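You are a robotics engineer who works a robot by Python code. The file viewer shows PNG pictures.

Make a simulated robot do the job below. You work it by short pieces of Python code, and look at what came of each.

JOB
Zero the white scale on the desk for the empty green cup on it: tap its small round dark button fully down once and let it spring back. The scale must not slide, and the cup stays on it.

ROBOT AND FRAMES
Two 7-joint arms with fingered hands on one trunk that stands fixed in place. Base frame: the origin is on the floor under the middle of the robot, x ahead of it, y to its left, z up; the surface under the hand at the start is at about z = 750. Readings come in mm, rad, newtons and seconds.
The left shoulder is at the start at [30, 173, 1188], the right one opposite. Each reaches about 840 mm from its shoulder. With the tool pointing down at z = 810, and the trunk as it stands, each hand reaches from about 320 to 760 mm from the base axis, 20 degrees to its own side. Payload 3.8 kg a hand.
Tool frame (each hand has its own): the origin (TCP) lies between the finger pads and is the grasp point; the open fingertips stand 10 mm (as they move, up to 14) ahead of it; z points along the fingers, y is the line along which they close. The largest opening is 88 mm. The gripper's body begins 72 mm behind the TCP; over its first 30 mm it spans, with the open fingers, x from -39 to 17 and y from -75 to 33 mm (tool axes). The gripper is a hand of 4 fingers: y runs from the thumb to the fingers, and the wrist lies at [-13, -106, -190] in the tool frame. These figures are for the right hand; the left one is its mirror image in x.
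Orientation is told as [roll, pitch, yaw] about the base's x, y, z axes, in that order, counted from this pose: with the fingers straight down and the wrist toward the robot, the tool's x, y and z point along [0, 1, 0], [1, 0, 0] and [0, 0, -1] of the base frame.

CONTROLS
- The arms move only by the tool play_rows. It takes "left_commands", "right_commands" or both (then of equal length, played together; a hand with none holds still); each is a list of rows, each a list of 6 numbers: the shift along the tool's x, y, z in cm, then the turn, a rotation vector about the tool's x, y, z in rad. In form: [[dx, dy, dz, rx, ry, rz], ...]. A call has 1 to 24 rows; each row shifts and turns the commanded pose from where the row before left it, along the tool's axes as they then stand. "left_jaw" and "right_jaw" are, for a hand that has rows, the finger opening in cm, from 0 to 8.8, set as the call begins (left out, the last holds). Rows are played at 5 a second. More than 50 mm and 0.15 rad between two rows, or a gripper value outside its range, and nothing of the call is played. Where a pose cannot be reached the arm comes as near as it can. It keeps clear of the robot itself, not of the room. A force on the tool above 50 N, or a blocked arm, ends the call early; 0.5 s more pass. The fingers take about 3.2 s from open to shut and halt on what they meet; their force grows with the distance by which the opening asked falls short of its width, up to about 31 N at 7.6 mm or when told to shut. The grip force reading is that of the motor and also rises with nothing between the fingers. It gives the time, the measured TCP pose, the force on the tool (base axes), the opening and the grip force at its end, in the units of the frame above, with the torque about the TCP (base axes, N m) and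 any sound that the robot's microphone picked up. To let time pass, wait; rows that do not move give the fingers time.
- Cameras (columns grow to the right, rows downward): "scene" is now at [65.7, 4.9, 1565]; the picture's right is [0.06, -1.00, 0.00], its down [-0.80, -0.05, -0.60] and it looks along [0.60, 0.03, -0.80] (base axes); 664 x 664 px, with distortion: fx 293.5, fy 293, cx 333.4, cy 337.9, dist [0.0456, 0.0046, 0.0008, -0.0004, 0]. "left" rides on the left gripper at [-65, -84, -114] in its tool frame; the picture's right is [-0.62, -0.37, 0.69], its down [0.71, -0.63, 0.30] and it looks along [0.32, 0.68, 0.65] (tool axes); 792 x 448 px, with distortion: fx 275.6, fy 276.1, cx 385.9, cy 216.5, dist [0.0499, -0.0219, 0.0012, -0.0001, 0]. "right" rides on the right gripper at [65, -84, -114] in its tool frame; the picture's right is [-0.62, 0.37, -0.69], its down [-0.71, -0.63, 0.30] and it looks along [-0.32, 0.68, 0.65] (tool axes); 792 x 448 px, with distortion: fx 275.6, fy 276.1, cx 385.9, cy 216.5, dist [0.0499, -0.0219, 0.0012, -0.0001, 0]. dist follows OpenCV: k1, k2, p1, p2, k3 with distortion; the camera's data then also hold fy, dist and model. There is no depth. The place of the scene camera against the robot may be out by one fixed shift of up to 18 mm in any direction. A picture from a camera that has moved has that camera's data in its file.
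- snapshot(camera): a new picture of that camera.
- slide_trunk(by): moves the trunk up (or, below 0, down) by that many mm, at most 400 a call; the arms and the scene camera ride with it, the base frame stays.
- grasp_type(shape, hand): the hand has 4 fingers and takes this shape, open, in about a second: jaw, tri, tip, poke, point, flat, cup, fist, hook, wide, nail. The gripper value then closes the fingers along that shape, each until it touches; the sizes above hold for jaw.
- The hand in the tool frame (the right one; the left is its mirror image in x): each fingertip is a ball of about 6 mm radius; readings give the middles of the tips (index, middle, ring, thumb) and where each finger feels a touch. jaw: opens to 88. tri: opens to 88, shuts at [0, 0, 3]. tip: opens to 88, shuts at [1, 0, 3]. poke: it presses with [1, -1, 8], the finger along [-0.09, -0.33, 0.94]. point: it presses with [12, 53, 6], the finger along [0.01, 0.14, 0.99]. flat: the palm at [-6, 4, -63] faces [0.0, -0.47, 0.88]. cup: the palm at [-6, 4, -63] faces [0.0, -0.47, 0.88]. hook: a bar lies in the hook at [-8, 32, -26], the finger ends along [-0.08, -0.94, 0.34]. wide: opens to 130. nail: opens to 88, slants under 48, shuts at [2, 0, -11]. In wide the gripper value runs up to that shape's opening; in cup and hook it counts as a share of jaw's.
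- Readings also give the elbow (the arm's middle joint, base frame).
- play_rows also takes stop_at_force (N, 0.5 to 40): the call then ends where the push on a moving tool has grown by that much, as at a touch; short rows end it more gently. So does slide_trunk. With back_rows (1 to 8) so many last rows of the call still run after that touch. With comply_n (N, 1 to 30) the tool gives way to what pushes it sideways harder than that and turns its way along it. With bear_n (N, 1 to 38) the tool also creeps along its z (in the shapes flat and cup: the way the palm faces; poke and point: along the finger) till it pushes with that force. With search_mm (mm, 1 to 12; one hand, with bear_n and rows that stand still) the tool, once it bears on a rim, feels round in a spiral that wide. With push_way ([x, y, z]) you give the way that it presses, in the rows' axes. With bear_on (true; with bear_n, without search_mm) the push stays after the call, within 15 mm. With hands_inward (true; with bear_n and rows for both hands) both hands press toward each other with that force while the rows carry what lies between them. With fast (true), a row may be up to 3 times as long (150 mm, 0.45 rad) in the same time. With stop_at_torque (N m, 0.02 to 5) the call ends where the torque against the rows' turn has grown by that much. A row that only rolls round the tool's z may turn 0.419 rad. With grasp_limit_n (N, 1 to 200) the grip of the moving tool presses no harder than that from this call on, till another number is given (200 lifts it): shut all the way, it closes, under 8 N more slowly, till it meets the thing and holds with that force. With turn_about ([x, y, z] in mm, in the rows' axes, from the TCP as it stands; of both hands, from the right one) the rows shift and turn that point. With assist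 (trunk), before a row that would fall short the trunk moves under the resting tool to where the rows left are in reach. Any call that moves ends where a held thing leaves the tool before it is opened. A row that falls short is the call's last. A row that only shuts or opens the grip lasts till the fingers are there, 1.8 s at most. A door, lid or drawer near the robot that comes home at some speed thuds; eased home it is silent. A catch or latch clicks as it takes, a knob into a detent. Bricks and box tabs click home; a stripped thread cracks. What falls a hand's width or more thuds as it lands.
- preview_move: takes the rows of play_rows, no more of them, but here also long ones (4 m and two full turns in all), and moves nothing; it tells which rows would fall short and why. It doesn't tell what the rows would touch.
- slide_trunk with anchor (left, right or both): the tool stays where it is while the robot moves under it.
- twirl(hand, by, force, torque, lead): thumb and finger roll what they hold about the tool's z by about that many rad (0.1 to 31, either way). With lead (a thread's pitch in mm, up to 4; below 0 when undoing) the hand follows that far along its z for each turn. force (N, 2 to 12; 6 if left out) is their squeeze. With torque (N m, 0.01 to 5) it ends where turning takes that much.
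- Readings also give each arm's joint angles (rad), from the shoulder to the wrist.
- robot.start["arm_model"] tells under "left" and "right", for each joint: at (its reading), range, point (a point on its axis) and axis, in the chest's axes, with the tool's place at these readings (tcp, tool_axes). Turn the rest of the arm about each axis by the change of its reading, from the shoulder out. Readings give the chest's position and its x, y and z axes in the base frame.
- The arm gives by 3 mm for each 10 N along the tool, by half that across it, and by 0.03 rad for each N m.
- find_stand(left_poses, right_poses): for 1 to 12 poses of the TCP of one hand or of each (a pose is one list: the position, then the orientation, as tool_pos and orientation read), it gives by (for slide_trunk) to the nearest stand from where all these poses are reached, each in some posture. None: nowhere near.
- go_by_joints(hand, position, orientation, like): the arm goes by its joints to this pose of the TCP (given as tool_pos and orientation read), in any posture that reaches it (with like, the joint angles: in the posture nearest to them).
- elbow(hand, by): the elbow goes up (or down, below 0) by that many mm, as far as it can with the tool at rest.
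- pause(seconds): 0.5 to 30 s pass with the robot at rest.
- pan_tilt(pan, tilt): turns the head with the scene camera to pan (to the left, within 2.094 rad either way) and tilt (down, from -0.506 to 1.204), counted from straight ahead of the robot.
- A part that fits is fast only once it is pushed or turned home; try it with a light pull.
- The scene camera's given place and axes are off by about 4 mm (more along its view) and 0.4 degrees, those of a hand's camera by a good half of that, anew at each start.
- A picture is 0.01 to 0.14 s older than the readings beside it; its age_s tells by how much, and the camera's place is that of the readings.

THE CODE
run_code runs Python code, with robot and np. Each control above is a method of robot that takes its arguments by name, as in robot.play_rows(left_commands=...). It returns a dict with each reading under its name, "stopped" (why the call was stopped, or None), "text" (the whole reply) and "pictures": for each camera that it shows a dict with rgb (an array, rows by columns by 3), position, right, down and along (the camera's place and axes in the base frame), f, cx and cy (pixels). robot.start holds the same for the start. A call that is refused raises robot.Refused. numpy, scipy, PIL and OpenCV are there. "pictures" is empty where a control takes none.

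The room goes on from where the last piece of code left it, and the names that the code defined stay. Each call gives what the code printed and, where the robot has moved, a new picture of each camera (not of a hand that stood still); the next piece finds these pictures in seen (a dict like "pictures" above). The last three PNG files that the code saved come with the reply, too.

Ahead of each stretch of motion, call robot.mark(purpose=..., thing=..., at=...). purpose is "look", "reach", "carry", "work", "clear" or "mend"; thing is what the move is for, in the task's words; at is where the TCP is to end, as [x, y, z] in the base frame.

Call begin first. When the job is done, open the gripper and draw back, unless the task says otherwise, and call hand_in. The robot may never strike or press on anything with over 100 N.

Request:
begin()

```text
The code runs in /workdir/runs/start0.
time: 0.0
left_tool_pos: [456.2, 181.6, 1016.3]
left_orientation: [0.0, -0.001, 0.0]
left_contact_force: [0.6, -0.6, -0.4]
left_ft_torque: [-0.02, -0.03, -0.01]
left_gripper_width: 87.6
left_grasp_force: 0.1
left_shape: jaw
left_fingertips: [[-4.6, 48.7, 2.3], [9.7, 50.0, 2.4], [24.0, 50.1, -0.1], [0.0, -50.7, 1.3]]
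left_joint angles: [0.148, 0.422, 0.117, 2.286, -2.279, 0.384, 2.035]
left_elbow: [194.2, 286.8, 1443.6]
right_tool_pos: [590.9, -173.8, 910.3]
right_orientation: [0.0, 0.002, 0.0]
right_contact_force: [-0.5, -0.8, 0.2]
right_ft_torque: [-0.04, 0.02, 0.06]
right_gripper_width: 87.8
right_grasp_force: 0.1
right_shape: jaw
right_fingertips: [[5.0, 49.1, 2.4], [-8.5, 49.9, 3.2], [-22.4, 50.2, -1.0], [-0.5, -50.4, 1.3]]
right_joint angles: [-0.195, 0.981, -0.398, 1.696, -0.009, -0.155, -0.031]
right_elbow: [314.3, -187.1, 1347.2]
trunk travel left (down, up): [-195.0, 395.0]
chest position: [-0.1, 0.2, 1187.1]
chest axes: [[1.0, 0.0, -0.0003], [0.0, 1.0, 0.0], [0.0003, 0.0, 1.0]]
head pan, tilt: [0.056, 0.93]
at 0 s; pictures: scene, right, left
```

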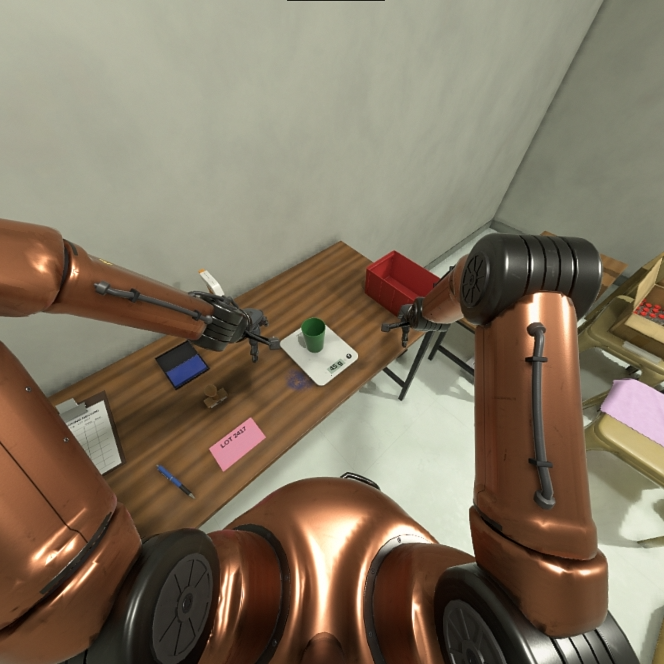

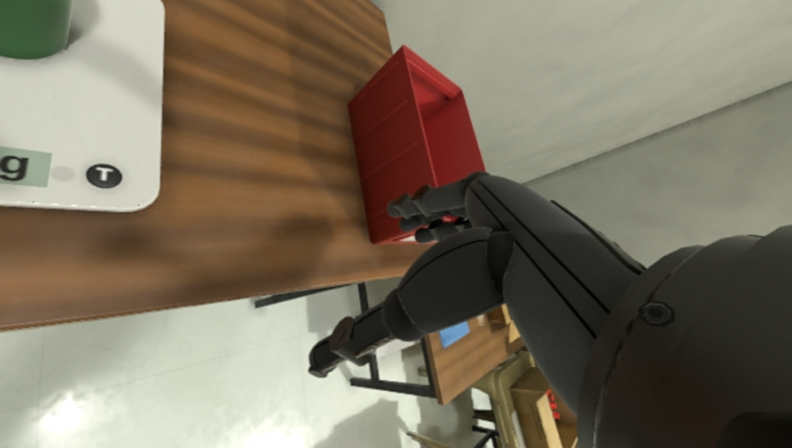

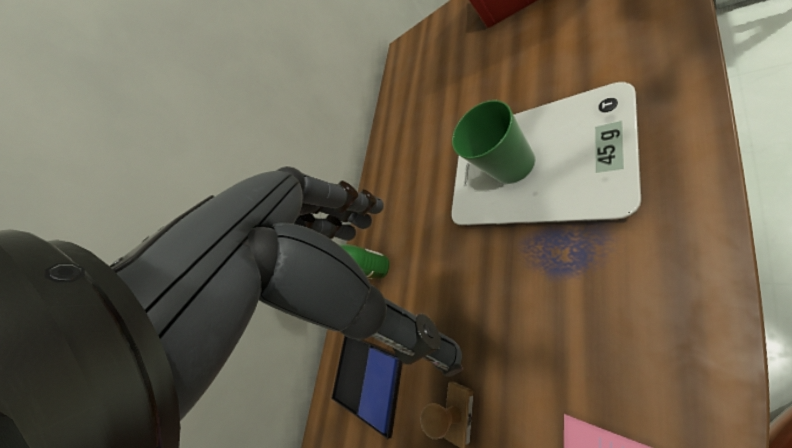

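```python
import cv2
from PIL import Image
P=robot.start['pictures']
for k,v in P.items():
    print(k,{a:(b if a!='rgb' else b.shape) for a,b in v.items()})
print({k:v for k,v in robot.start.items() if k not in('pictures','text')})
def crop(pic,c,r,name,s=8):
    im=Image.fromarray(pic['rgb']).crop((c[0]-r,c[1]-r,c[0]+r,c[1]+r)).resize((2*r*s,2*r*s),Image.BICUBIC); im.save(name)
crop(P['scene'],(325,355),50,'a.png',8)
crop(P['right'],(104,175),50,'b.png',8)
crop(P['left'],(607,115),50,'c.png',8)
```

```text
scene {'position': array([  65.7,    4.9, 1565. ]), 'right': array([ 0.0566, -0.9984,  0.    ]), 'down': array([-0.8006, -0.0454, -0.5974]), 'along': array([ 0.5965,  0.0338, -0.8019]), 'f': 293.5, 'cx': 333.4, 'cy': 337.9, 'fy': 293.0, 'dist': array([ 0.0456,  0.0046,  0.0008, -0.0004,  0.    ]), 'model': 'radial', 'age_s': 0.052, 'rgb': (664, 664, 3)}
right {'position': array([ 508.8, -109.9, 1023.8]), 'right': array([ 0.3684, -0.6205,  0.6922]), 'down': array([-0.6298, -0.7143, -0.3052]), 'along': array([ 0.6838, -0.3235, -0.6539]), 'f': 275.6, 'cx': 385.9, 'cy': 216.5, 'fy': 276.1, 'dist': array([ 0.0499, -0.0219,  0.0012, -0.0001,  0.    ]), 'model': 'radial', 'age_s': 0.032, 'rgb': (448, 792, 3)}
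left {'position': array([ 373.8,  119.2, 1129.3]), 'right': array([-0.3687, -0.6207, -0.6919]), 'down': array([-0.631 ,  0.7137, -0.304 ]), 'along': array([ 0.6825,  0.3245, -0.6548]), 'f': 275.6, 'cx': 385.9, 'cy': 216.5, 'fy': 276.1, 'dist': array([ 0.0499, -0.0219,  0.0012, -0.0001,  0.    ]), 'model': 'radial', 'age_s': 0.046, 'rgb': (448, 792, 3)}
{'stopped': None, 'time': 0.0, 'left_tool_pos': [456.2, 181.6, 1016.3], 'left_orientation': [0.0, -0.001, 0.0], 'left_contact_force': [0.6, -0.6, -0.4], 'left_ft_torque': [-0.02, -0.03, -0.01], 'left_gripper_width': 87.6, 'left_grasp_force': 0.1, 'left_shape': 'jaw', 'left_fingertips': [[-4.6, 48.7, 2.3], [9.7, 50.0, 2.4], [24.0, 50.1, -0.1], [0.0, -50.7, 1.3]], 'left_joint angles': [0.148, 0.422, 0.117, 2.286, -2.279, 0.384, 2.035], 'left_elbow': [194.2, 286.8, 1443.6], 'right_tool_pos': [590.9, -173.8, 910.3], 'right_orientation': [0.0, 0.002, 0.0], 'right_contact_force': [-0.5, -0.8, 0.2], 'right_ft_torque': [-0.04, 0.02, 0.06], 'right_gripper_width': 87.8, 'right_grasp_force': 0.1, 'right_shape': 'jaw', 'right_fingertips': [[5.0, 49.1, 2.4], [-8.5, 49.9, 3.2], [-22.4, 50.2, -1.0], [-0.5, -50.4, 1.3]], 'right_joint angles': [-0.195, 0.981, -0.398, 1.696, -0.009, -0.155, -0.031], 'right_elbow': [314.3, -187.1, 1347.2], 'trunk travel left (down, up)': [-195.0, 395.0], 'chest position': [-0.1, 0.2, 1187.1], 'chest axes': [[1.0, 0.0, -0.0003], [0.0, 1.0, 0.0], [0.0003, 0.0, 1.0]], 'head pan, tilt': [0.056, 0.93], 'arm_model': {'left': {'at': [0.148, 0.4215, 0.11641, 2.28603, -2.2794, 0.3831, 2.0354], 'range': [[-2.25147, 2.25147], [-1.46608, 2.05949], [-2.56563, 2.56563], [0.03491, 2.56563], [-2.86234, 2.86234], [-2.00713, 2.00713], [-3.00197, 3.00197]], 'point': [[29.7, 119.2, -148.3], [29.6, 173.4, 0.3], [68.7, 209.1, 81.2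], [192.4, 288.2, 256.2], [265.0, 263.5, 189.5], [350.9, 195.8, 19.2], [393.0, 195.8, -36.7]], 'axis': [[-0.0003, 0.3429, 0.9394], [-0.1474, 0.9291, -0.3392], [-0.4044, -0.3695, -0.8366], [-0.0416, 0.9212, -0.3868], [-0.4245, 0.3342, 0.8415], [0.7139, -0.4482, 0.5381], [-0.6019, 0.0, 0.7986]], 'slides': [False, False, False, False, False, False, False], 'tcp': [456.8, 183.2, -170.6], 'tool_axes': [[0.0001, 1.0, 0.0001], [1.0, -0.0001, 0.0001], [0.0001, 0.0001, -1.0]]}, 'right': {'at': [-0.1953, 0.98122, -0.39724, 1.69576, -0.00838, -0.15481, -0.03089], 'range': [[-2.25147, 2.25147], [-1.46608, 2.05949], [-2.56563, 2.56563], [0.03491, 2.56563], [-2.86234, 2.86234], [-2.00713, 2.00713], [-3.00197, 3.00197]], 'point': [[29.7, -119.3, -148.3], [29.6, -173.5, 0.3], [108.5, -177.3, 56.2], [313.0, -186.1, 157.6], [389.2, -187.0, 90.4], [484.8, -186.1, -88.0], [526.9, -186.1, -143.9]], 'axis': [[0.0003, 0.3429, -0.9394], [-0.1941, 0.9215, 0.3364], [0.8152, -0.0392, 0.5778], [0.032, 0.9992, 0.0225], [0.4721, 0.0047, -0.8815], [0.0246, 0.9995, 0.0186], [0.6023, 0.0, -0.7983]], 'slides': [False, False, False, False, False, False, False], 'tcp': [590.8, -173.5, -277.7], 'tool_axes': [[0.0, 1.0, 0.0], [1.0, 0.0, 0.0006], [0.0006, 0.0, -1.0]]}}}
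at 0 s; pictures: a.png, b.png, c.png
```

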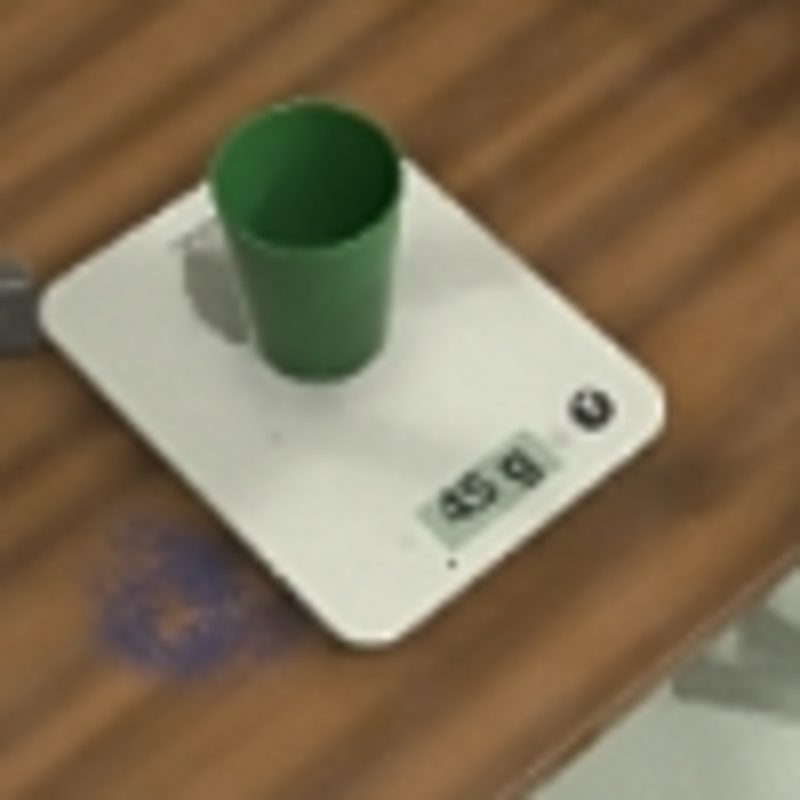

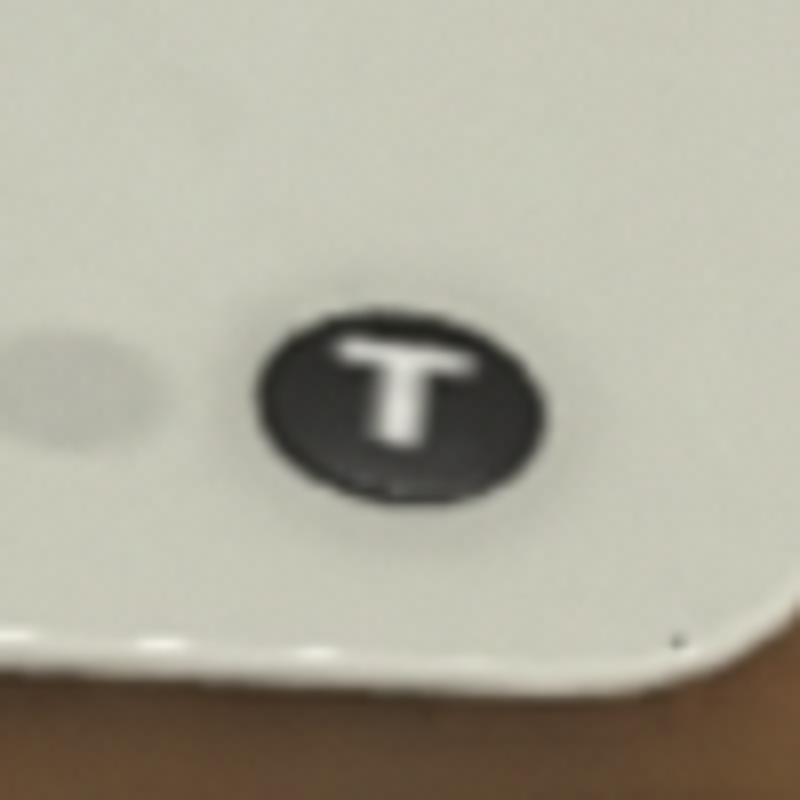

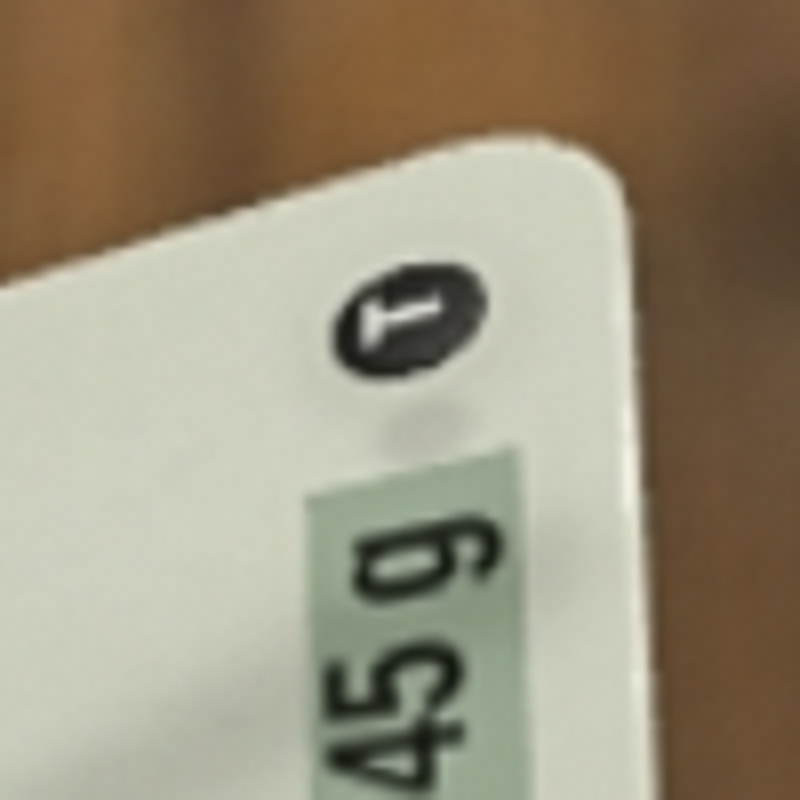

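```python
def Kd(p): return np.array([[p['f'],0,p['cx']],[0,p['fy'],p['cy']],[0,0,1.]]),np.array(p['dist'],float)
def Rm(p): return np.array([p['right'],p['down'],p['along']]).T
def ray(p,uv):
    K,d=Kd(p); n=cv2.undistortPointsIter(np.array([[uv]],float),K,d,None,None,(3,100,1e-9))[0,0] if hasattr(cv2,'undistortPointsIter') else cv2.undistortPoints(np.array([[uv]],float),K,d)[0,0]
    v=Rm(p)@np.array([n[0],n[1],1]); return np.array(p['position'],float),v/np.linalg.norm(v)
def proj(p,X):
    K,d=Kd(p); c=(np.atleast_2d(X)-p['position'])@Rm(p)
    return cv2.projectPoints(c.astype(float),np.zeros(3),np.zeros(3),K,d)[0][:,0]
def tri(obs):
    A=np.zeros((3,3));b=np.zeros(3);rs=[ray(p,uv) for p,uv in obs]
    for o,v in rs:
        M=np.eye(3)-np.outer(v,v);A+=M;b+=M@o
    X=np.linalg.solve(A,b)
    return X.round(1),[round(float(np.linalg.norm(np.cross(X-o,v))),1) for o,v in rs]
def onz(p,uv,z):
    o,v=ray(p,uv);return (o+v*(z-o[2])/v[2]).round(1)
def uc(c,r,xy,s=8): return (c[0]-r+(xy[0]+.5)/s-.5,c[1]-r+(xy[1]+.5)/s-.5)
S=lambda xy:(P['scene'],uc((325,355),50,xy));Rr=lambda xy:(P['right'],uc((104,175),50,xy));L=lambda xy:(P['left'],uc((607,115),50,xy))
print('button',tri([Rr((401,405)),L((409,320))]),tri([S((591,410)),Rr((401,405)),L((409,320))]))
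print('T foot',tri([Rr((397,445)),L((440,303))]),'T head',tri([Rr((405,355)),L((370,323))]))
print('disp',tri([(P['right'],(51.5,153.5)),L((305,497))]),tri([(P['right'],(47,187)),L((518,447))]))
for z in (750,770,780,790,800):
    print(z,onz(*S((591,410)),z),onz(*Rr((401,405)),z),onz(*L((409,320)),z))
print('cup rim',tri([S((307,175)),(P['left'],(482,129))]))
```

```text
button (array([589.9, -30.8, 767. ]), [0.1, 0.1]) (array([589.6, -24.9, 767.1]), [10.7, 5.8, 5.5])
T foot (array([587. , -33.8, 768.5]), [0.5, 0.5]) T head (array([592.8, -27.9, 768.6]), [0.3, 0.3])
disp (array([581.1,  -4.5, 764.9]), [0.5, 0.5]) (array([564.1, -21.5, 765.2]), [0.2, 0.2])
750 [600.8 -14.7 750. ] [595.1 -25.7 750. ] [600.1 -37.8 750. ]
770 [587.7 -14.2 770. ] [588.8 -31.8 770. ] [588.2 -29.6 770. ]
780 [581.1 -13.9 780. ] [585.6 -34.9 780. ] [582.2 -25.4 780. ]
790 [574.5 -13.7 790. ] [582.5 -38.  790. ] [576.3 -21.3 790. ]
800 [568.  -13.5 800. ] [579.3 -41.1 800. ] [570.3 -17.1 800. ]
cup rim (array([578.3,  90.2, 918.6]), [4.5, 4.5])
at 0 s; pictures: none, as the robot has not moved
```

```python
for xy in [(255,395),(547,415),(390,308),(415,505)]: print('btn edge',onz(*Rr(xy),767))
for uv in [(535,163),(528,177),(512,183),(498,179)]: print('cup base L',onz(P['left'],uv,765))
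for uv in [(69,42),(50,56),(20,59),(0,55)]: print('cup base R',onz(P['right'],uv,765))
for uv in [(633,84),(640,216),(452,223)]: print('corner',onz(P['left'],uv,765))
for z in (830,850,870): print(z,onz(P['left'],(482,129),z),onz(P['left'],(453,143),z))
print(robot.preview_move(right_commands=[[14.2,0,10.5,0,0,0],[0,0,3.5,0,0,0]])['text'])
```

```text
btn edge [583.2 -25.2 767. ]
btn edge [596.7 -36.9 767. ]
btn edge [595.4 -23.6 767. ]
btn edge [584.2 -38.4 767. ]
cup base L [602.5  65.  765. ]
cup base L [594.4  84.1 765. ]
cup base L [605.  102.5 765. ]
cup base L [626.3 110.1 765. ]
cup base R [646.2  60.4 765. ]
cup base R [628.4  54.  765. ]
cup base R [612.4  57.2 765. ]
cup base R [605.   63.5 765. ]
corner [587.9 -60.9 765. ]
corner [474.5  52.  765. ]
corner [629.  204.1 765. ]
830 [656.3  76.3 830. ] [680.6 113.2 830. ]
850 [637.4  79.2 850. ] [660.1 113.6 850. ]
870 [618.5  82.1 870. ] [639.6 114.  870. ]
every row is in reach
right fingertips at the last pose, as now bent (base frame): [[640.0, -26.0, 768.0], [641.0, -40.0, 767.0], [641.0, -54.0, 770.0], [541.0, -31.0, 769.0]]
at 0 s; pictures: scene
```

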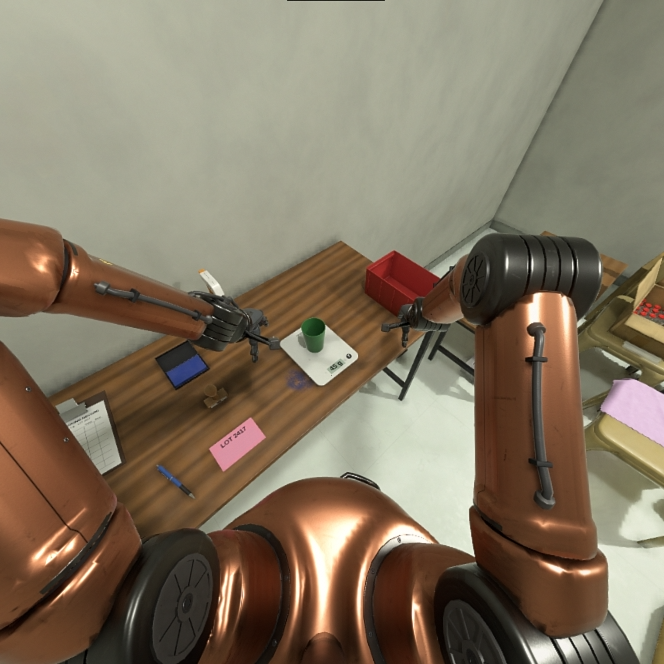

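```python
from scipy.spatial.transform import Rotation as Rot
R0=np.array([[0,1,0],[1,0,0],[0,0,-1.]]).T
def Rt(o): return Rot.from_euler('xyz',o).as_matrix()@R0
goal=np.array([591,-32,797.])
robot.mark(purpose='reach',thing="the scale's small round dark button",at=goal.tolist())
r=robot.grasp_type(shape='poke',hand='right');print(r['text'])
p0=np.array(r['right_tool_pos']);d=goal-p0
n=9;t=np.linspace(0,1,n+1);sm=lambda t:3*t**2-2*t**3
sxy=sm(np.clip(t/0.9,0,1));sz=sm(t**1.25)
path=p0+np.c_[sxy*d[0],sxy*d[1],sz*d[2]]
rows=[list(R0.T@s/10)+[0,0,0] for s in np.diff(path,axis=0)]
r=robot.play_rows(right_commands=rows);print(r['text'])
```

```text
time: 1.6
left_tool_pos: [456.2, 181.6, 1016.3]
left_orientation: [0.0, -0.001, 0.0]
left_contact_force: [0.4, 0.0, 0.2]
left_ft_torque: [-0.02, 0.02, -0.02]
left_gripper_width: 87.6
left_grasp_force: 0.0
left_shape: jaw
left_fingertips: [[-4.6, 48.7, 2.3], [9.7, 50.0, 2.4], [24.0, 50.1, -0.1], [0.0, -50.7, 1.3]]
left_joint angles: [0.148, 0.422, 0.117, 2.286, -2.279, 0.384, 2.035]
left_elbow: [194.2, 286.8, 1443.6]
right_tool_pos: [590.8, -173.8, 910.3]
right_orientation: [0.0, 0.002, 0.0]
right_contact_force: [-0.1, 0.0, 1.1]
right_ft_torque: [0.01, 0.01, -0.02]
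right_gripper_width: 0.0
right_grasp_force: 0.0
right_shape: poke
right_fingertips: [[2.1, 6.9, 4.2], [-7.1, -3.2, -38.0], [-21.3, -6.1, -41.5], [10.0, 2.0, -31.2]]
right_joint angles: [-0.195, 0.981, -0.398, 1.696, -0.009, -0.155, -0.031]
right_elbow: [314.3, -187.1, 1347.2]
trunk travel left (down, up): [-195.0, 395.0]
chest position: [-0.1, 0.2, 1187.1]
chest axes: [[1.0, 0.0, -0.0003], [0.0, 1.0, 0.0], [0.0003, 0.0, 1.0]]
head pan, tilt: [0.056, 0.93]
time: 3.8
left_tool_pos: [455.9, 181.6, 1016.5]
left_orientation: [0.0, -0.001, 0.0]
left_contact_force: [-0.1, 0.7, -1.2]
left_ft_torque: [-0.01, 0.03, 0.0]
left_gripper_width: 87.6
left_grasp_force: 0.1
left_shape: jaw
left_fingertips: [[-4.6, 48.7, 2.3], [9.7, 50.0, 2.4], [24.0, 50.1, -0.1], [0.0, -50.7, 1.3]]
left_joint angles: [0.148, 0.421, 0.117, 2.286, -2.278, 0.382, 2.035]
left_elbow: [194.2, 286.8, 1443.6]
right_tool_pos: [592.6, -32.8, 794.6]
right_orientation: [0.0, 0.002, 0.0]
right_contact_force: [-0.7, 0.4, 0.3]
right_ft_torque: [-0.02, 0.01, -0.02]
right_gripper_width: 0.0
right_grasp_force: 0.0
right_shape: poke
right_fingertips: [[1.9, 0.8, 2.6], [-7.6, -3.4, -39.0], [-20.7, -5.9, -45.4], [4.6, -2.1, -34.3]]
right_joint angles: [-0.475, 1.454, -0.518, 1.433, 0.304, -0.195, 0.103]
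right_elbow: [324.4, -54.2, 1240.0]
right joints allow a turn about the tool's z of: [1.396, -1.571]
trunk travel left (down, up): [-195.0, 395.0]
chest position: [-0.1, 0.2, 1187.1]
chest axes: [[1.0, 0.0, -0.0003], [0.0, 1.0, 0.0], [0.0003, 0.0, 1.0]]
head pan, tilt: [0.056, 0.93]
at 4 s; pictures: scene, right
```

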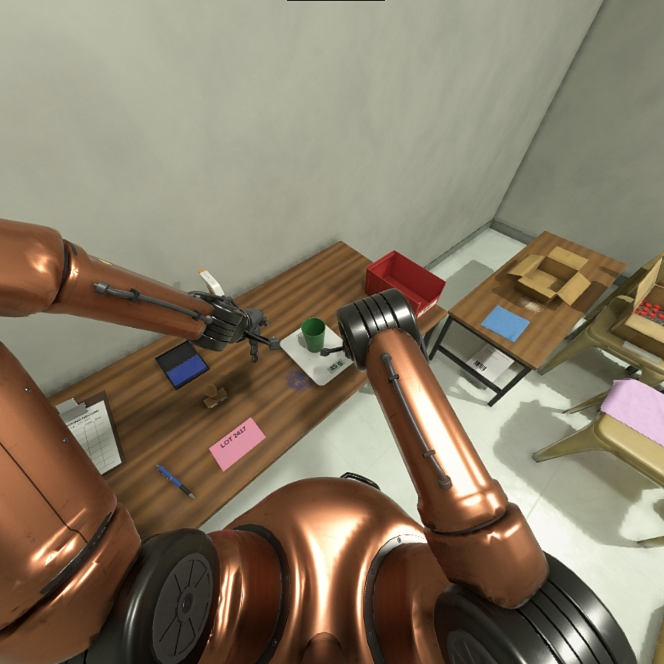

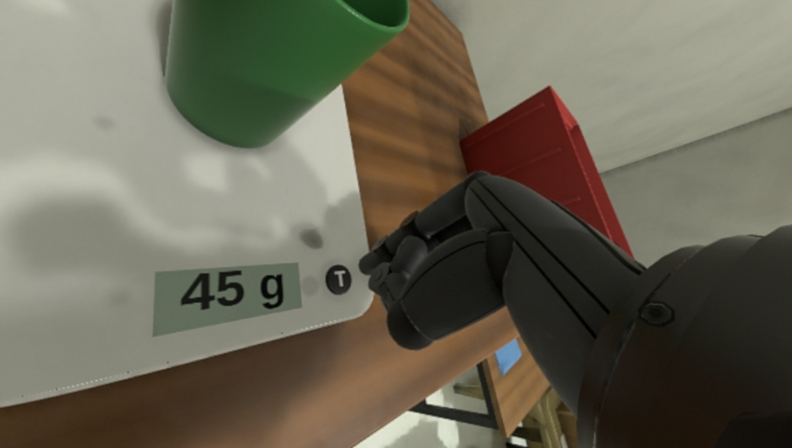

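```python
s=robot.snapshot(camera='right');Q=s['pictures']['right'];print(s['text'])
QL=robot.snapshot(camera='left')['pictures']['left']
print({a:b for a,b in Q.items() if a!='rgb'})
crop(Q,(350,275),40,'a.png',10);crop(QL,(600,105),50,'b.png',8)
tip=np.array(r['right_tool_pos'])+Rt(r['right_orientation'])@np.array(r['right_fingertips'][0])
print('tip',tip,proj(Q,tip),proj(QL,tip),'btn',proj(Q,np.array([589.9,-30.8,767.])))
```

```text
taken
{'position': array([508.1,  33.9, 910.3]), 'right': array([ 0.3687, -0.6202,  0.6923]), 'down': array([-0.6318, -0.7135, -0.3028]), 'along': array([ 0.6818, -0.3258, -0.655 ]), 'f': 275.6, 'cx': 385.9, 'cy': 216.5, 'fy': 276.1, 'dist': array([ 0.0499, -0.0219,  0.0012, -0.0001,  0.    ]), 'model': 'radial', 'age_s': 0.026}
tip [593.3947984 -30.9       791.9984052] [[367.81433736 266.23611802]] [[600.86906092  91.02377324]] btn [[339.00722161 278.04491986]]
at 4 s; pictures: a.png, b.png
```

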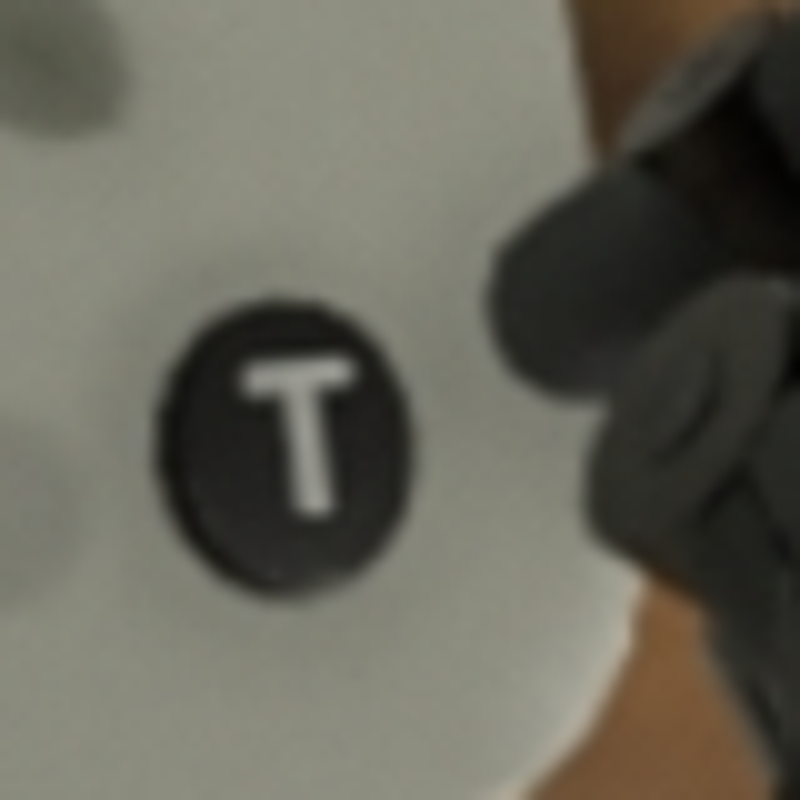

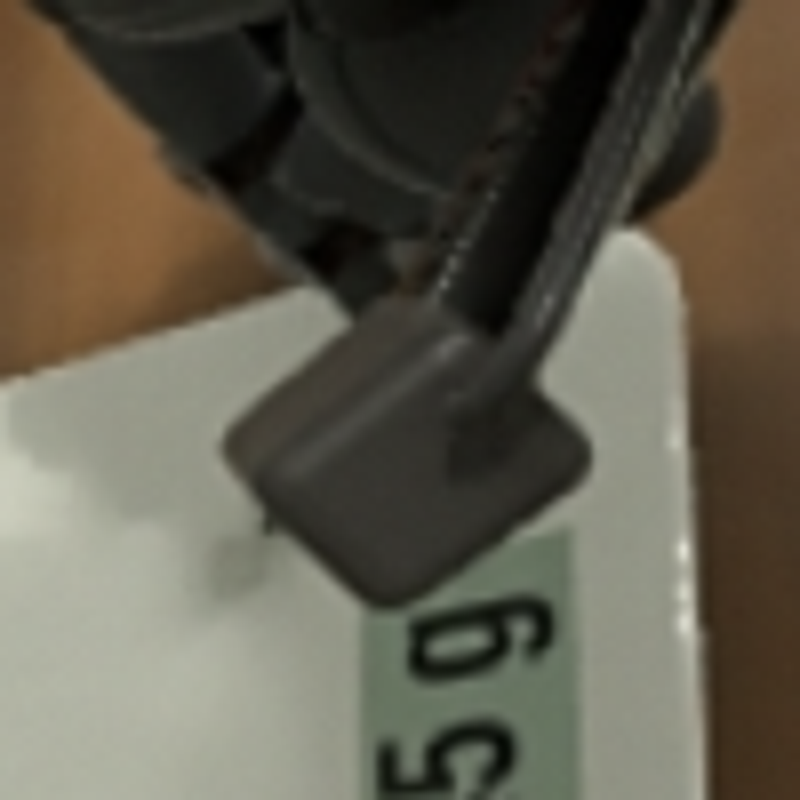

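```python
N=lambda xy:(Q,uc((350,275),40,xy,10))
print('btn',tri([Rr((401,405)),N((285,450))]),tri([Rr((401,405)),N((285,450)),L((409,320))]))
print('foot',tri([Rr((397,445)),N((315,520))]),'head',tri([Rr((405,355)),N((297,375))]))
print('disp',tri([(P['right'],(51.5,153.5)),(Q,(298.5,262.5))]),tri([(P['right'],(47,187)),(Q,(302,307.5))]))
print(onz(*N((298,443)),768.5))
```

```text
btn (array([589.5, -30.9, 766.5]), [0.4, 0.4]) (array([589.6, -30.9, 766.8]), [0.2, 0.7, 0.5])
foot (array([586.2, -34.2, 768.6]), [0.3, 0.3]) head (array([592.4, -28.1, 768.5]), [0.3, 0.3])
disp (array([580.4,  -5. , 765.6]), [0.0, 0.0]) (array([563.4, -21.9, 765.7]), [0.4, 0.4])
[588.8 -30.6 768.5]
at 4 s; pictures: none, as the robot has not moved
```

```python
robot.mark(purpose='work',thing="the scale's small round dark button",at=[589,-32.8,773])
rows=[[0,-.15,.45,0,0,0],[0,-.13,.45,0,0,0],[0,-.07,.35,0,0,0],[0,0,.2,0,0,0]]+[[0,0,.15,0,0,0]]*10+[[0,0,-1.0,0,0,0],[0,0,-1.5,0,0,0],[0,0,-1.0,0,0,0]]
r=robot.play_rows(right_commands=rows,stop_at_force=6.5,back_rows=3);print(r['text'])
```

```text
time: 7.6
left_tool_pos: [455.9, 181.7, 1016.4]
left_orientation: [0.0, -0.001, 0.0]
left_contact_force: [0.1, 0.0, 0.0]
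left_ft_torque: [-0.04, 0.03, -0.01]
left_gripper_width: 87.6
left_grasp_force: 0.1
left_shape: jaw
left_fingertips: [[-4.6, 48.7, 2.3], [9.7, 50.0, 2.4], [24.0, 50.1, -0.1], [0.0, -50.7, 1.3]]
left_joint angles: [0.148, 0.421, 0.117, 2.286, -2.278, 0.382, 2.035]
left_elbow: [194.2, 286.8, 1443.6]
right_tool_pos: [589.3, -30.4, 811.3]
right_orientation: [0.0, 0.002, 0.0]
right_contact_force: [0.0, 0.4, 0.0]
right_ft_torque: [-0.01, 0.0, 0.04]
right_gripper_width: 0.0
right_grasp_force: 0.1
right_shape: poke
right_fingertips: [[2.4, -1.9, 2.2], [-9.0, -2.6, -40.9], [-20.7, -5.9, -45.4], [5.2, -3.6, -33.9]]
right_joint angles: [-0.496, 1.408, -0.52, 1.478, 0.302, -0.194, 0.099]
right_elbow: [324.8, -49.0, 1255.4]
right joints allow a turn about the tool's z of: [0.349, -1.745]
a touch in row 11; it went on from row 15
trunk travel left (down, up): [-195.0, 395.0]
chest position: [-0.1, 0.3, 1187.0]
chest axes: [[1.0, 0.0, -0.0003], [0.0, 1.0, -0.0001], [0.0003, 0.0001, 1.0]]
head pan, tilt: [0.056, 0.93]
heard: click
at 8 s; pictures: scene, right
```

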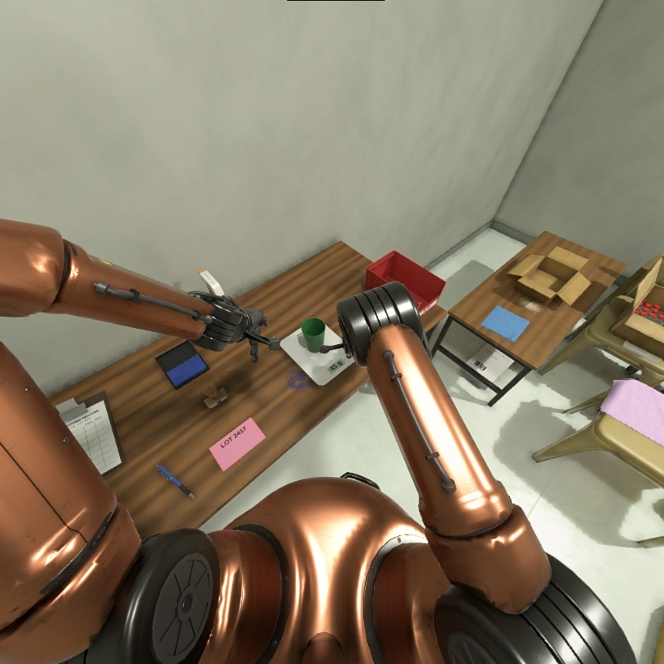

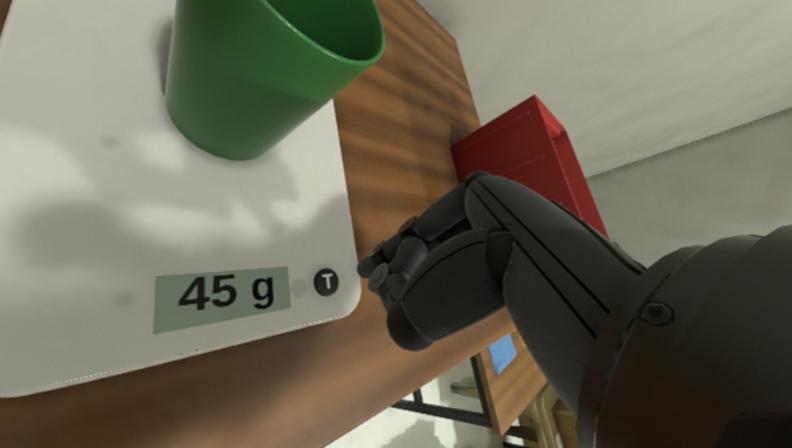

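```python
r=robot.pause(seconds=2);print(r['text'])
Q2=robot.snapshot(camera='right')['pictures']['right'];crop(Q2,(260,290),110,'a.png',4)
```

```text
time: 9.6
left_tool_pos: [455.9, 181.7, 1016.4]
left_orientation: [0.0, -0.001, 0.0]
left_contact_force: [-1.0, -0.2, 0.0]
left_mean force: [0.13, 0.04, 0.16]
left_ft_torque: [0.0, -0.02, 0.02]
left_gripper_width: 87.6
left_grasp_force: 0.0
left_shape: jaw
left_fingertips: [[-4.6, 48.7, 2.3], [9.7, 50.0, 2.4], [24.0, 50.1, -0.1], [0.0, -50.7, 1.3]]
left_joint angles: [0.148, 0.421, 0.117, 2.286, -2.278, 0.382, 2.035]
left_elbow: [194.2, 286.8, 1443.6]
right_tool_pos: [589.2, -30.3, 811.1]
right_orientation: [0.0, 0.002, 0.0]
right_contact_force: [0.8, -0.2, 0.3]
right_mean force: [0.03, 0.08, -0.01]
right_ft_torque: [-0.02, 0.02, -0.01]
right_gripper_width: 0.0
right_grasp_force: 0.0
right_shape: poke
right_fingertips: [[2.2, -0.1, 2.0], [-9.0, -2.6, -40.9], [-20.7, -5.9, -45.4], [5.2, -3.6, -33.9]]
right_joint angles: [-0.496, 1.41, -0.52, 1.477, 0.302, -0.194, 0.099]
right_elbow: [324.8, -49.0, 1255.4]
trunk travel left (down, up): [-195.0, 395.0]
chest position: [-0.1, 0.3, 1187.1]
chest axes: [[1.0, 0.0, -0.0003], [0.0, 1.0, -0.0001], [0.0003, 0.0001, 1.0]]
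head pan, tilt: [0.056, 0.93]
at 10 s; pictures: scene, a.png
```

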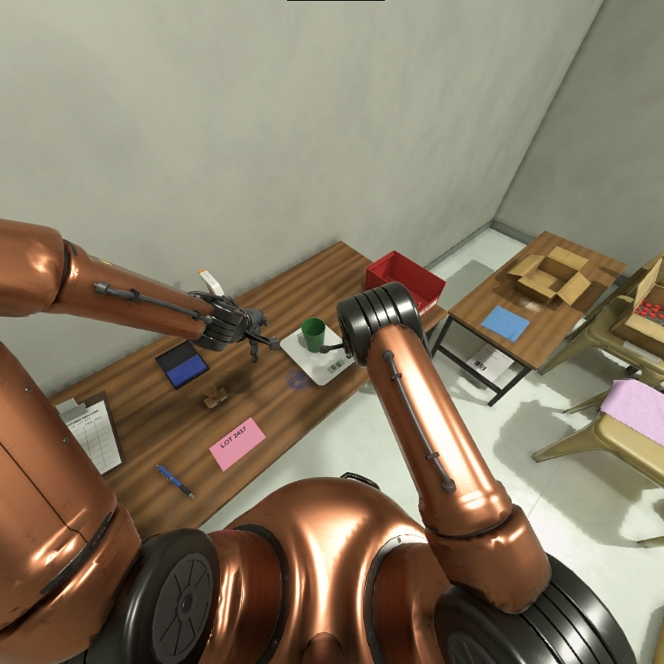

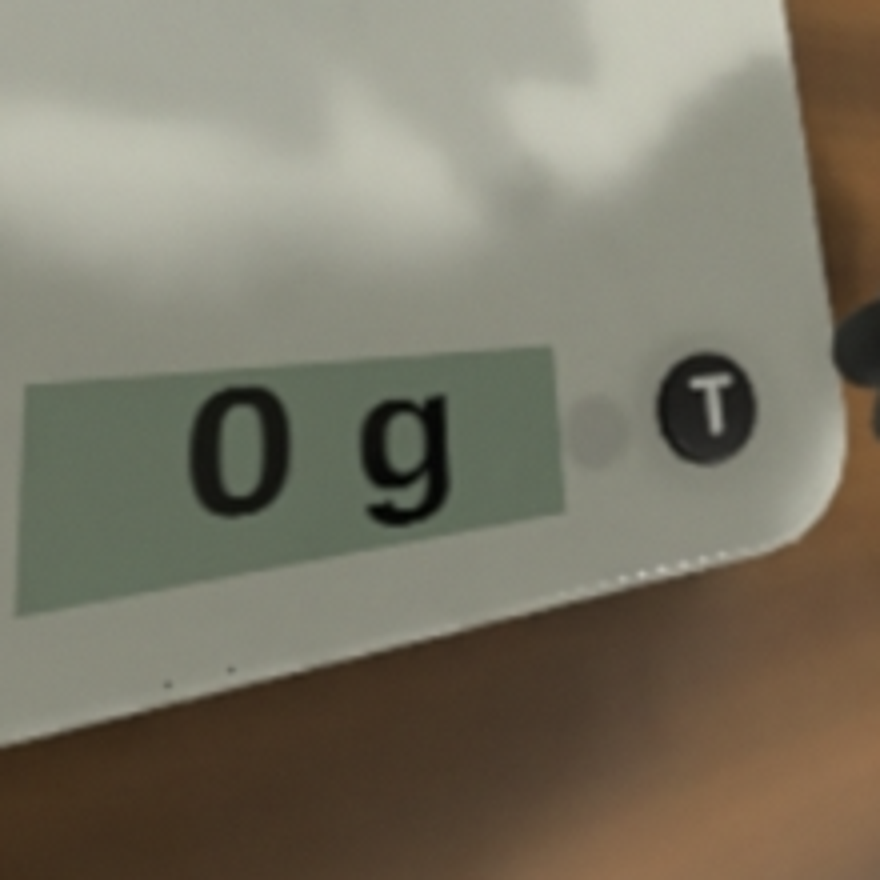

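```python
goal=np.array([570,-130,915.])
robot.mark(purpose='clear',thing='the white scale',at=goal.tolist())
p0=np.array(r['right_tool_pos']);d=goal-p0
t=np.linspace(0,1,8);sxy=sm(t**1.25);sz=sm(t)
path=p0+np.c_[sxy*d[0],sxy*d[1],sz*d[2]]
rows=[list(R0.T@s/10)+[0,0,0] for s in np.diff(path,axis=0)]
r=robot.play_rows(right_commands=rows,right_jaw=8.8);print(r['text'])
L2=robot.snapshot(camera='left')['pictures']['left']
Image.fromarray(np.hstack([P['left']['rgb'][60:250,430:660],L2['rgb'][60:250,430:660]])).resize((1380,570),Image.BICUBIC).save('a.png')
def cen(p):
    g=p['rgb'][93:117,596:621].mean(2);y,x=np.nonzero(cv2.morphologyEx((g<120).astype('uint8'),cv2.MORPH_CLOSE,np.ones((3,3))));return onz(p,(596+x.mean(),93+y.mean()),767)
print(cen(P['left']),cen(L2))
```

```text
time: 11.3
left_tool_pos: [455.9, 181.5, 1016.5]
left_orientation: [0.0, -0.001, 0.0]
left_contact_force: [0.3, -0.3, -0.1]
left_ft_torque: [0.02, -0.04, 0.03]
left_gripper_width: 87.6
left_grasp_force: 0.1
left_shape: jaw
left_fingertips: [[-4.6, 48.7, 2.3], [9.7, 50.0, 2.4], [24.0, 50.1, -0.1], [0.0, -50.7, 1.3]]
left_joint angles: [0.148, 0.421, 0.117, 2.286, -2.278, 0.382, 2.035]
left_elbow: [194.2, 286.8, 1443.6]
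right_tool_pos: [570.2, -132.5, 917.0]
right_orientation: [0.0, 0.002, 0.0]
right_contact_force: [-0.4, 0.2, 0.8]
right_ft_torque: [-0.02, 0.03, 0.0]
right_gripper_width: 0.0
right_grasp_force: 0.1
right_shape: poke
right_fingertips: [[2.2, -0.1, 2.0], [-9.0, -2.6, -40.9], [-20.7, -5.9, -45.4], [5.2, -3.6, -33.9]]
right_joint angles: [-0.353, 0.983, -0.468, 1.799, 0.082, -0.204, 0.0]
right_elbow: [304.4, -145.4, 1358.7]
right joints allow a turn about the tool's z of: [2.269, -2.269]
trunk travel left (down, up): [-195.0, 395.0]
chest position: [-0.2, 0.1, 1187.1]
chest axes: [[1.0, 0.0001, -0.0002], [-0.0001, 1.0, 0.0001], [0.0002, -0.0001, 1.0]]
head pan, tilt: [0.056, 0.93]
[589.7 -31.  767. ] [590.1 -31.  767. ]
at 11 s; pictures: scene, right, a.png
```

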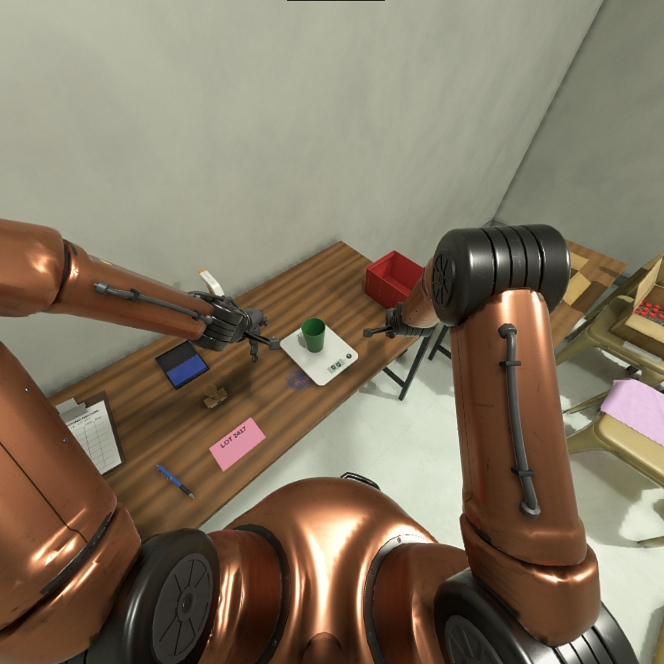

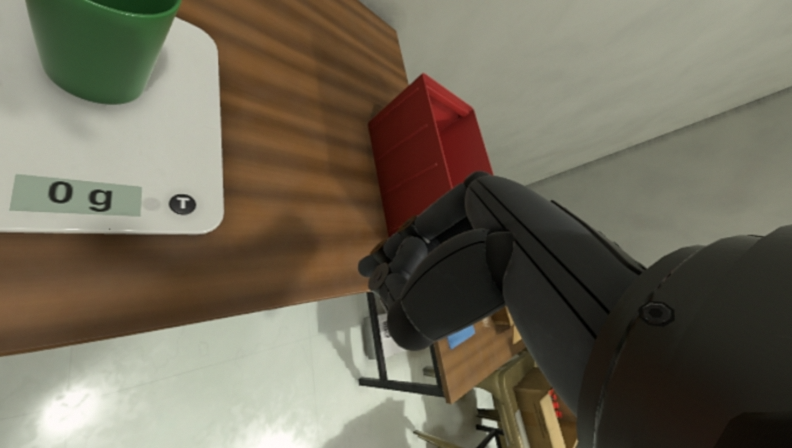

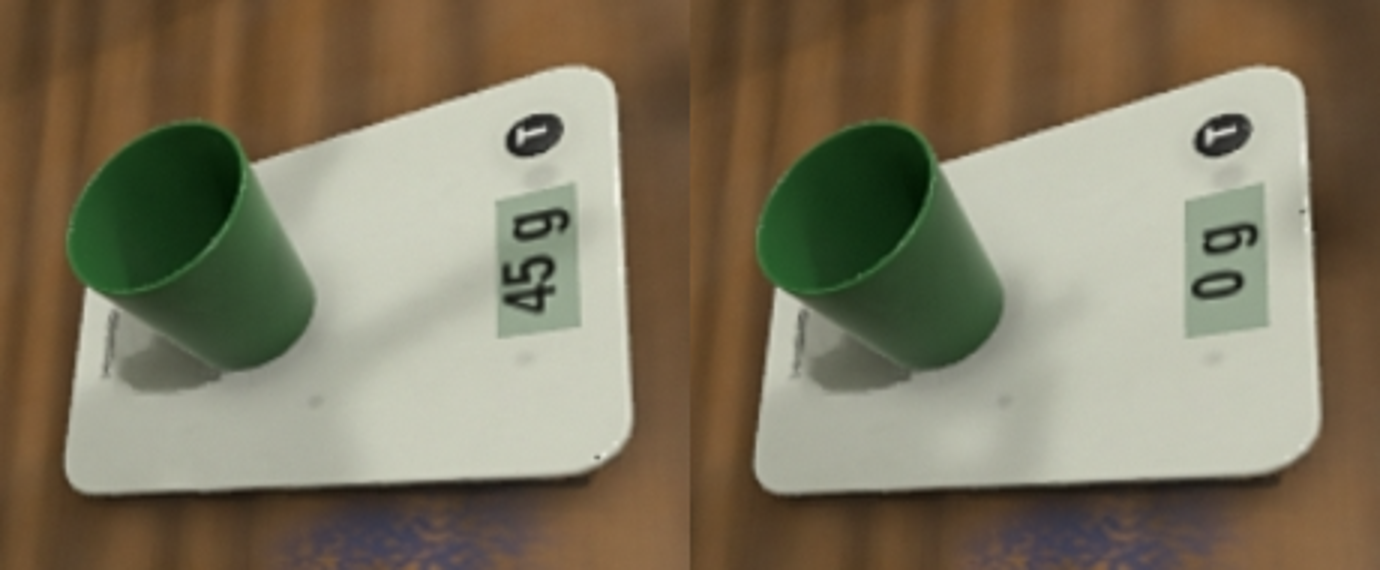

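```python
r=robot.grasp_type(shape='jaw',hand='right');print(r['right_gripper_width'],r['right_tool_pos'],r['right_contact_force'],r['stopped'])
```

```text
77.9 [569.5, -130.6, 916.0] [-0.8, 0.7, 0.3] None
at 12 s; pictures: scene, right
```

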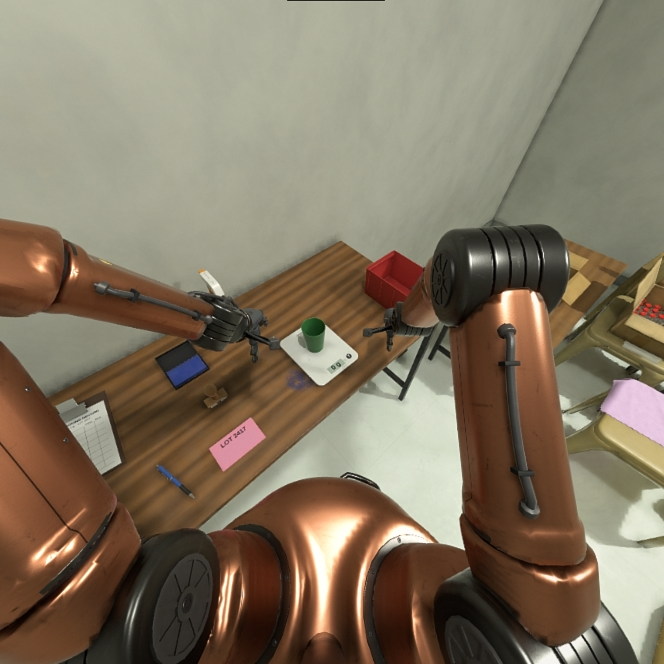

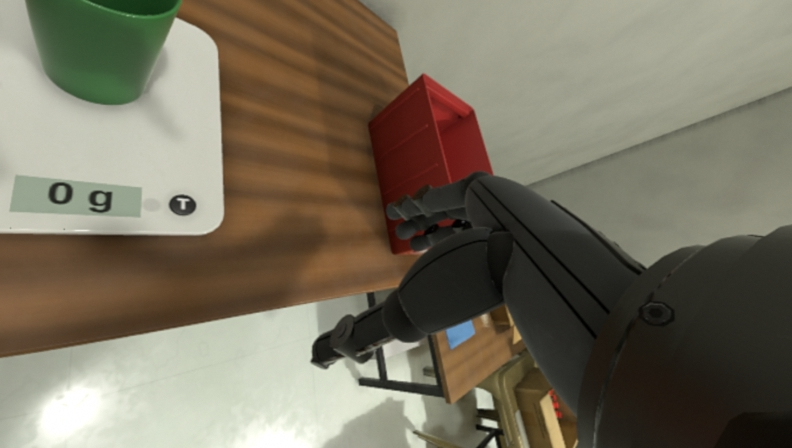

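Request:
hand_in()

```text
Handed in.
```

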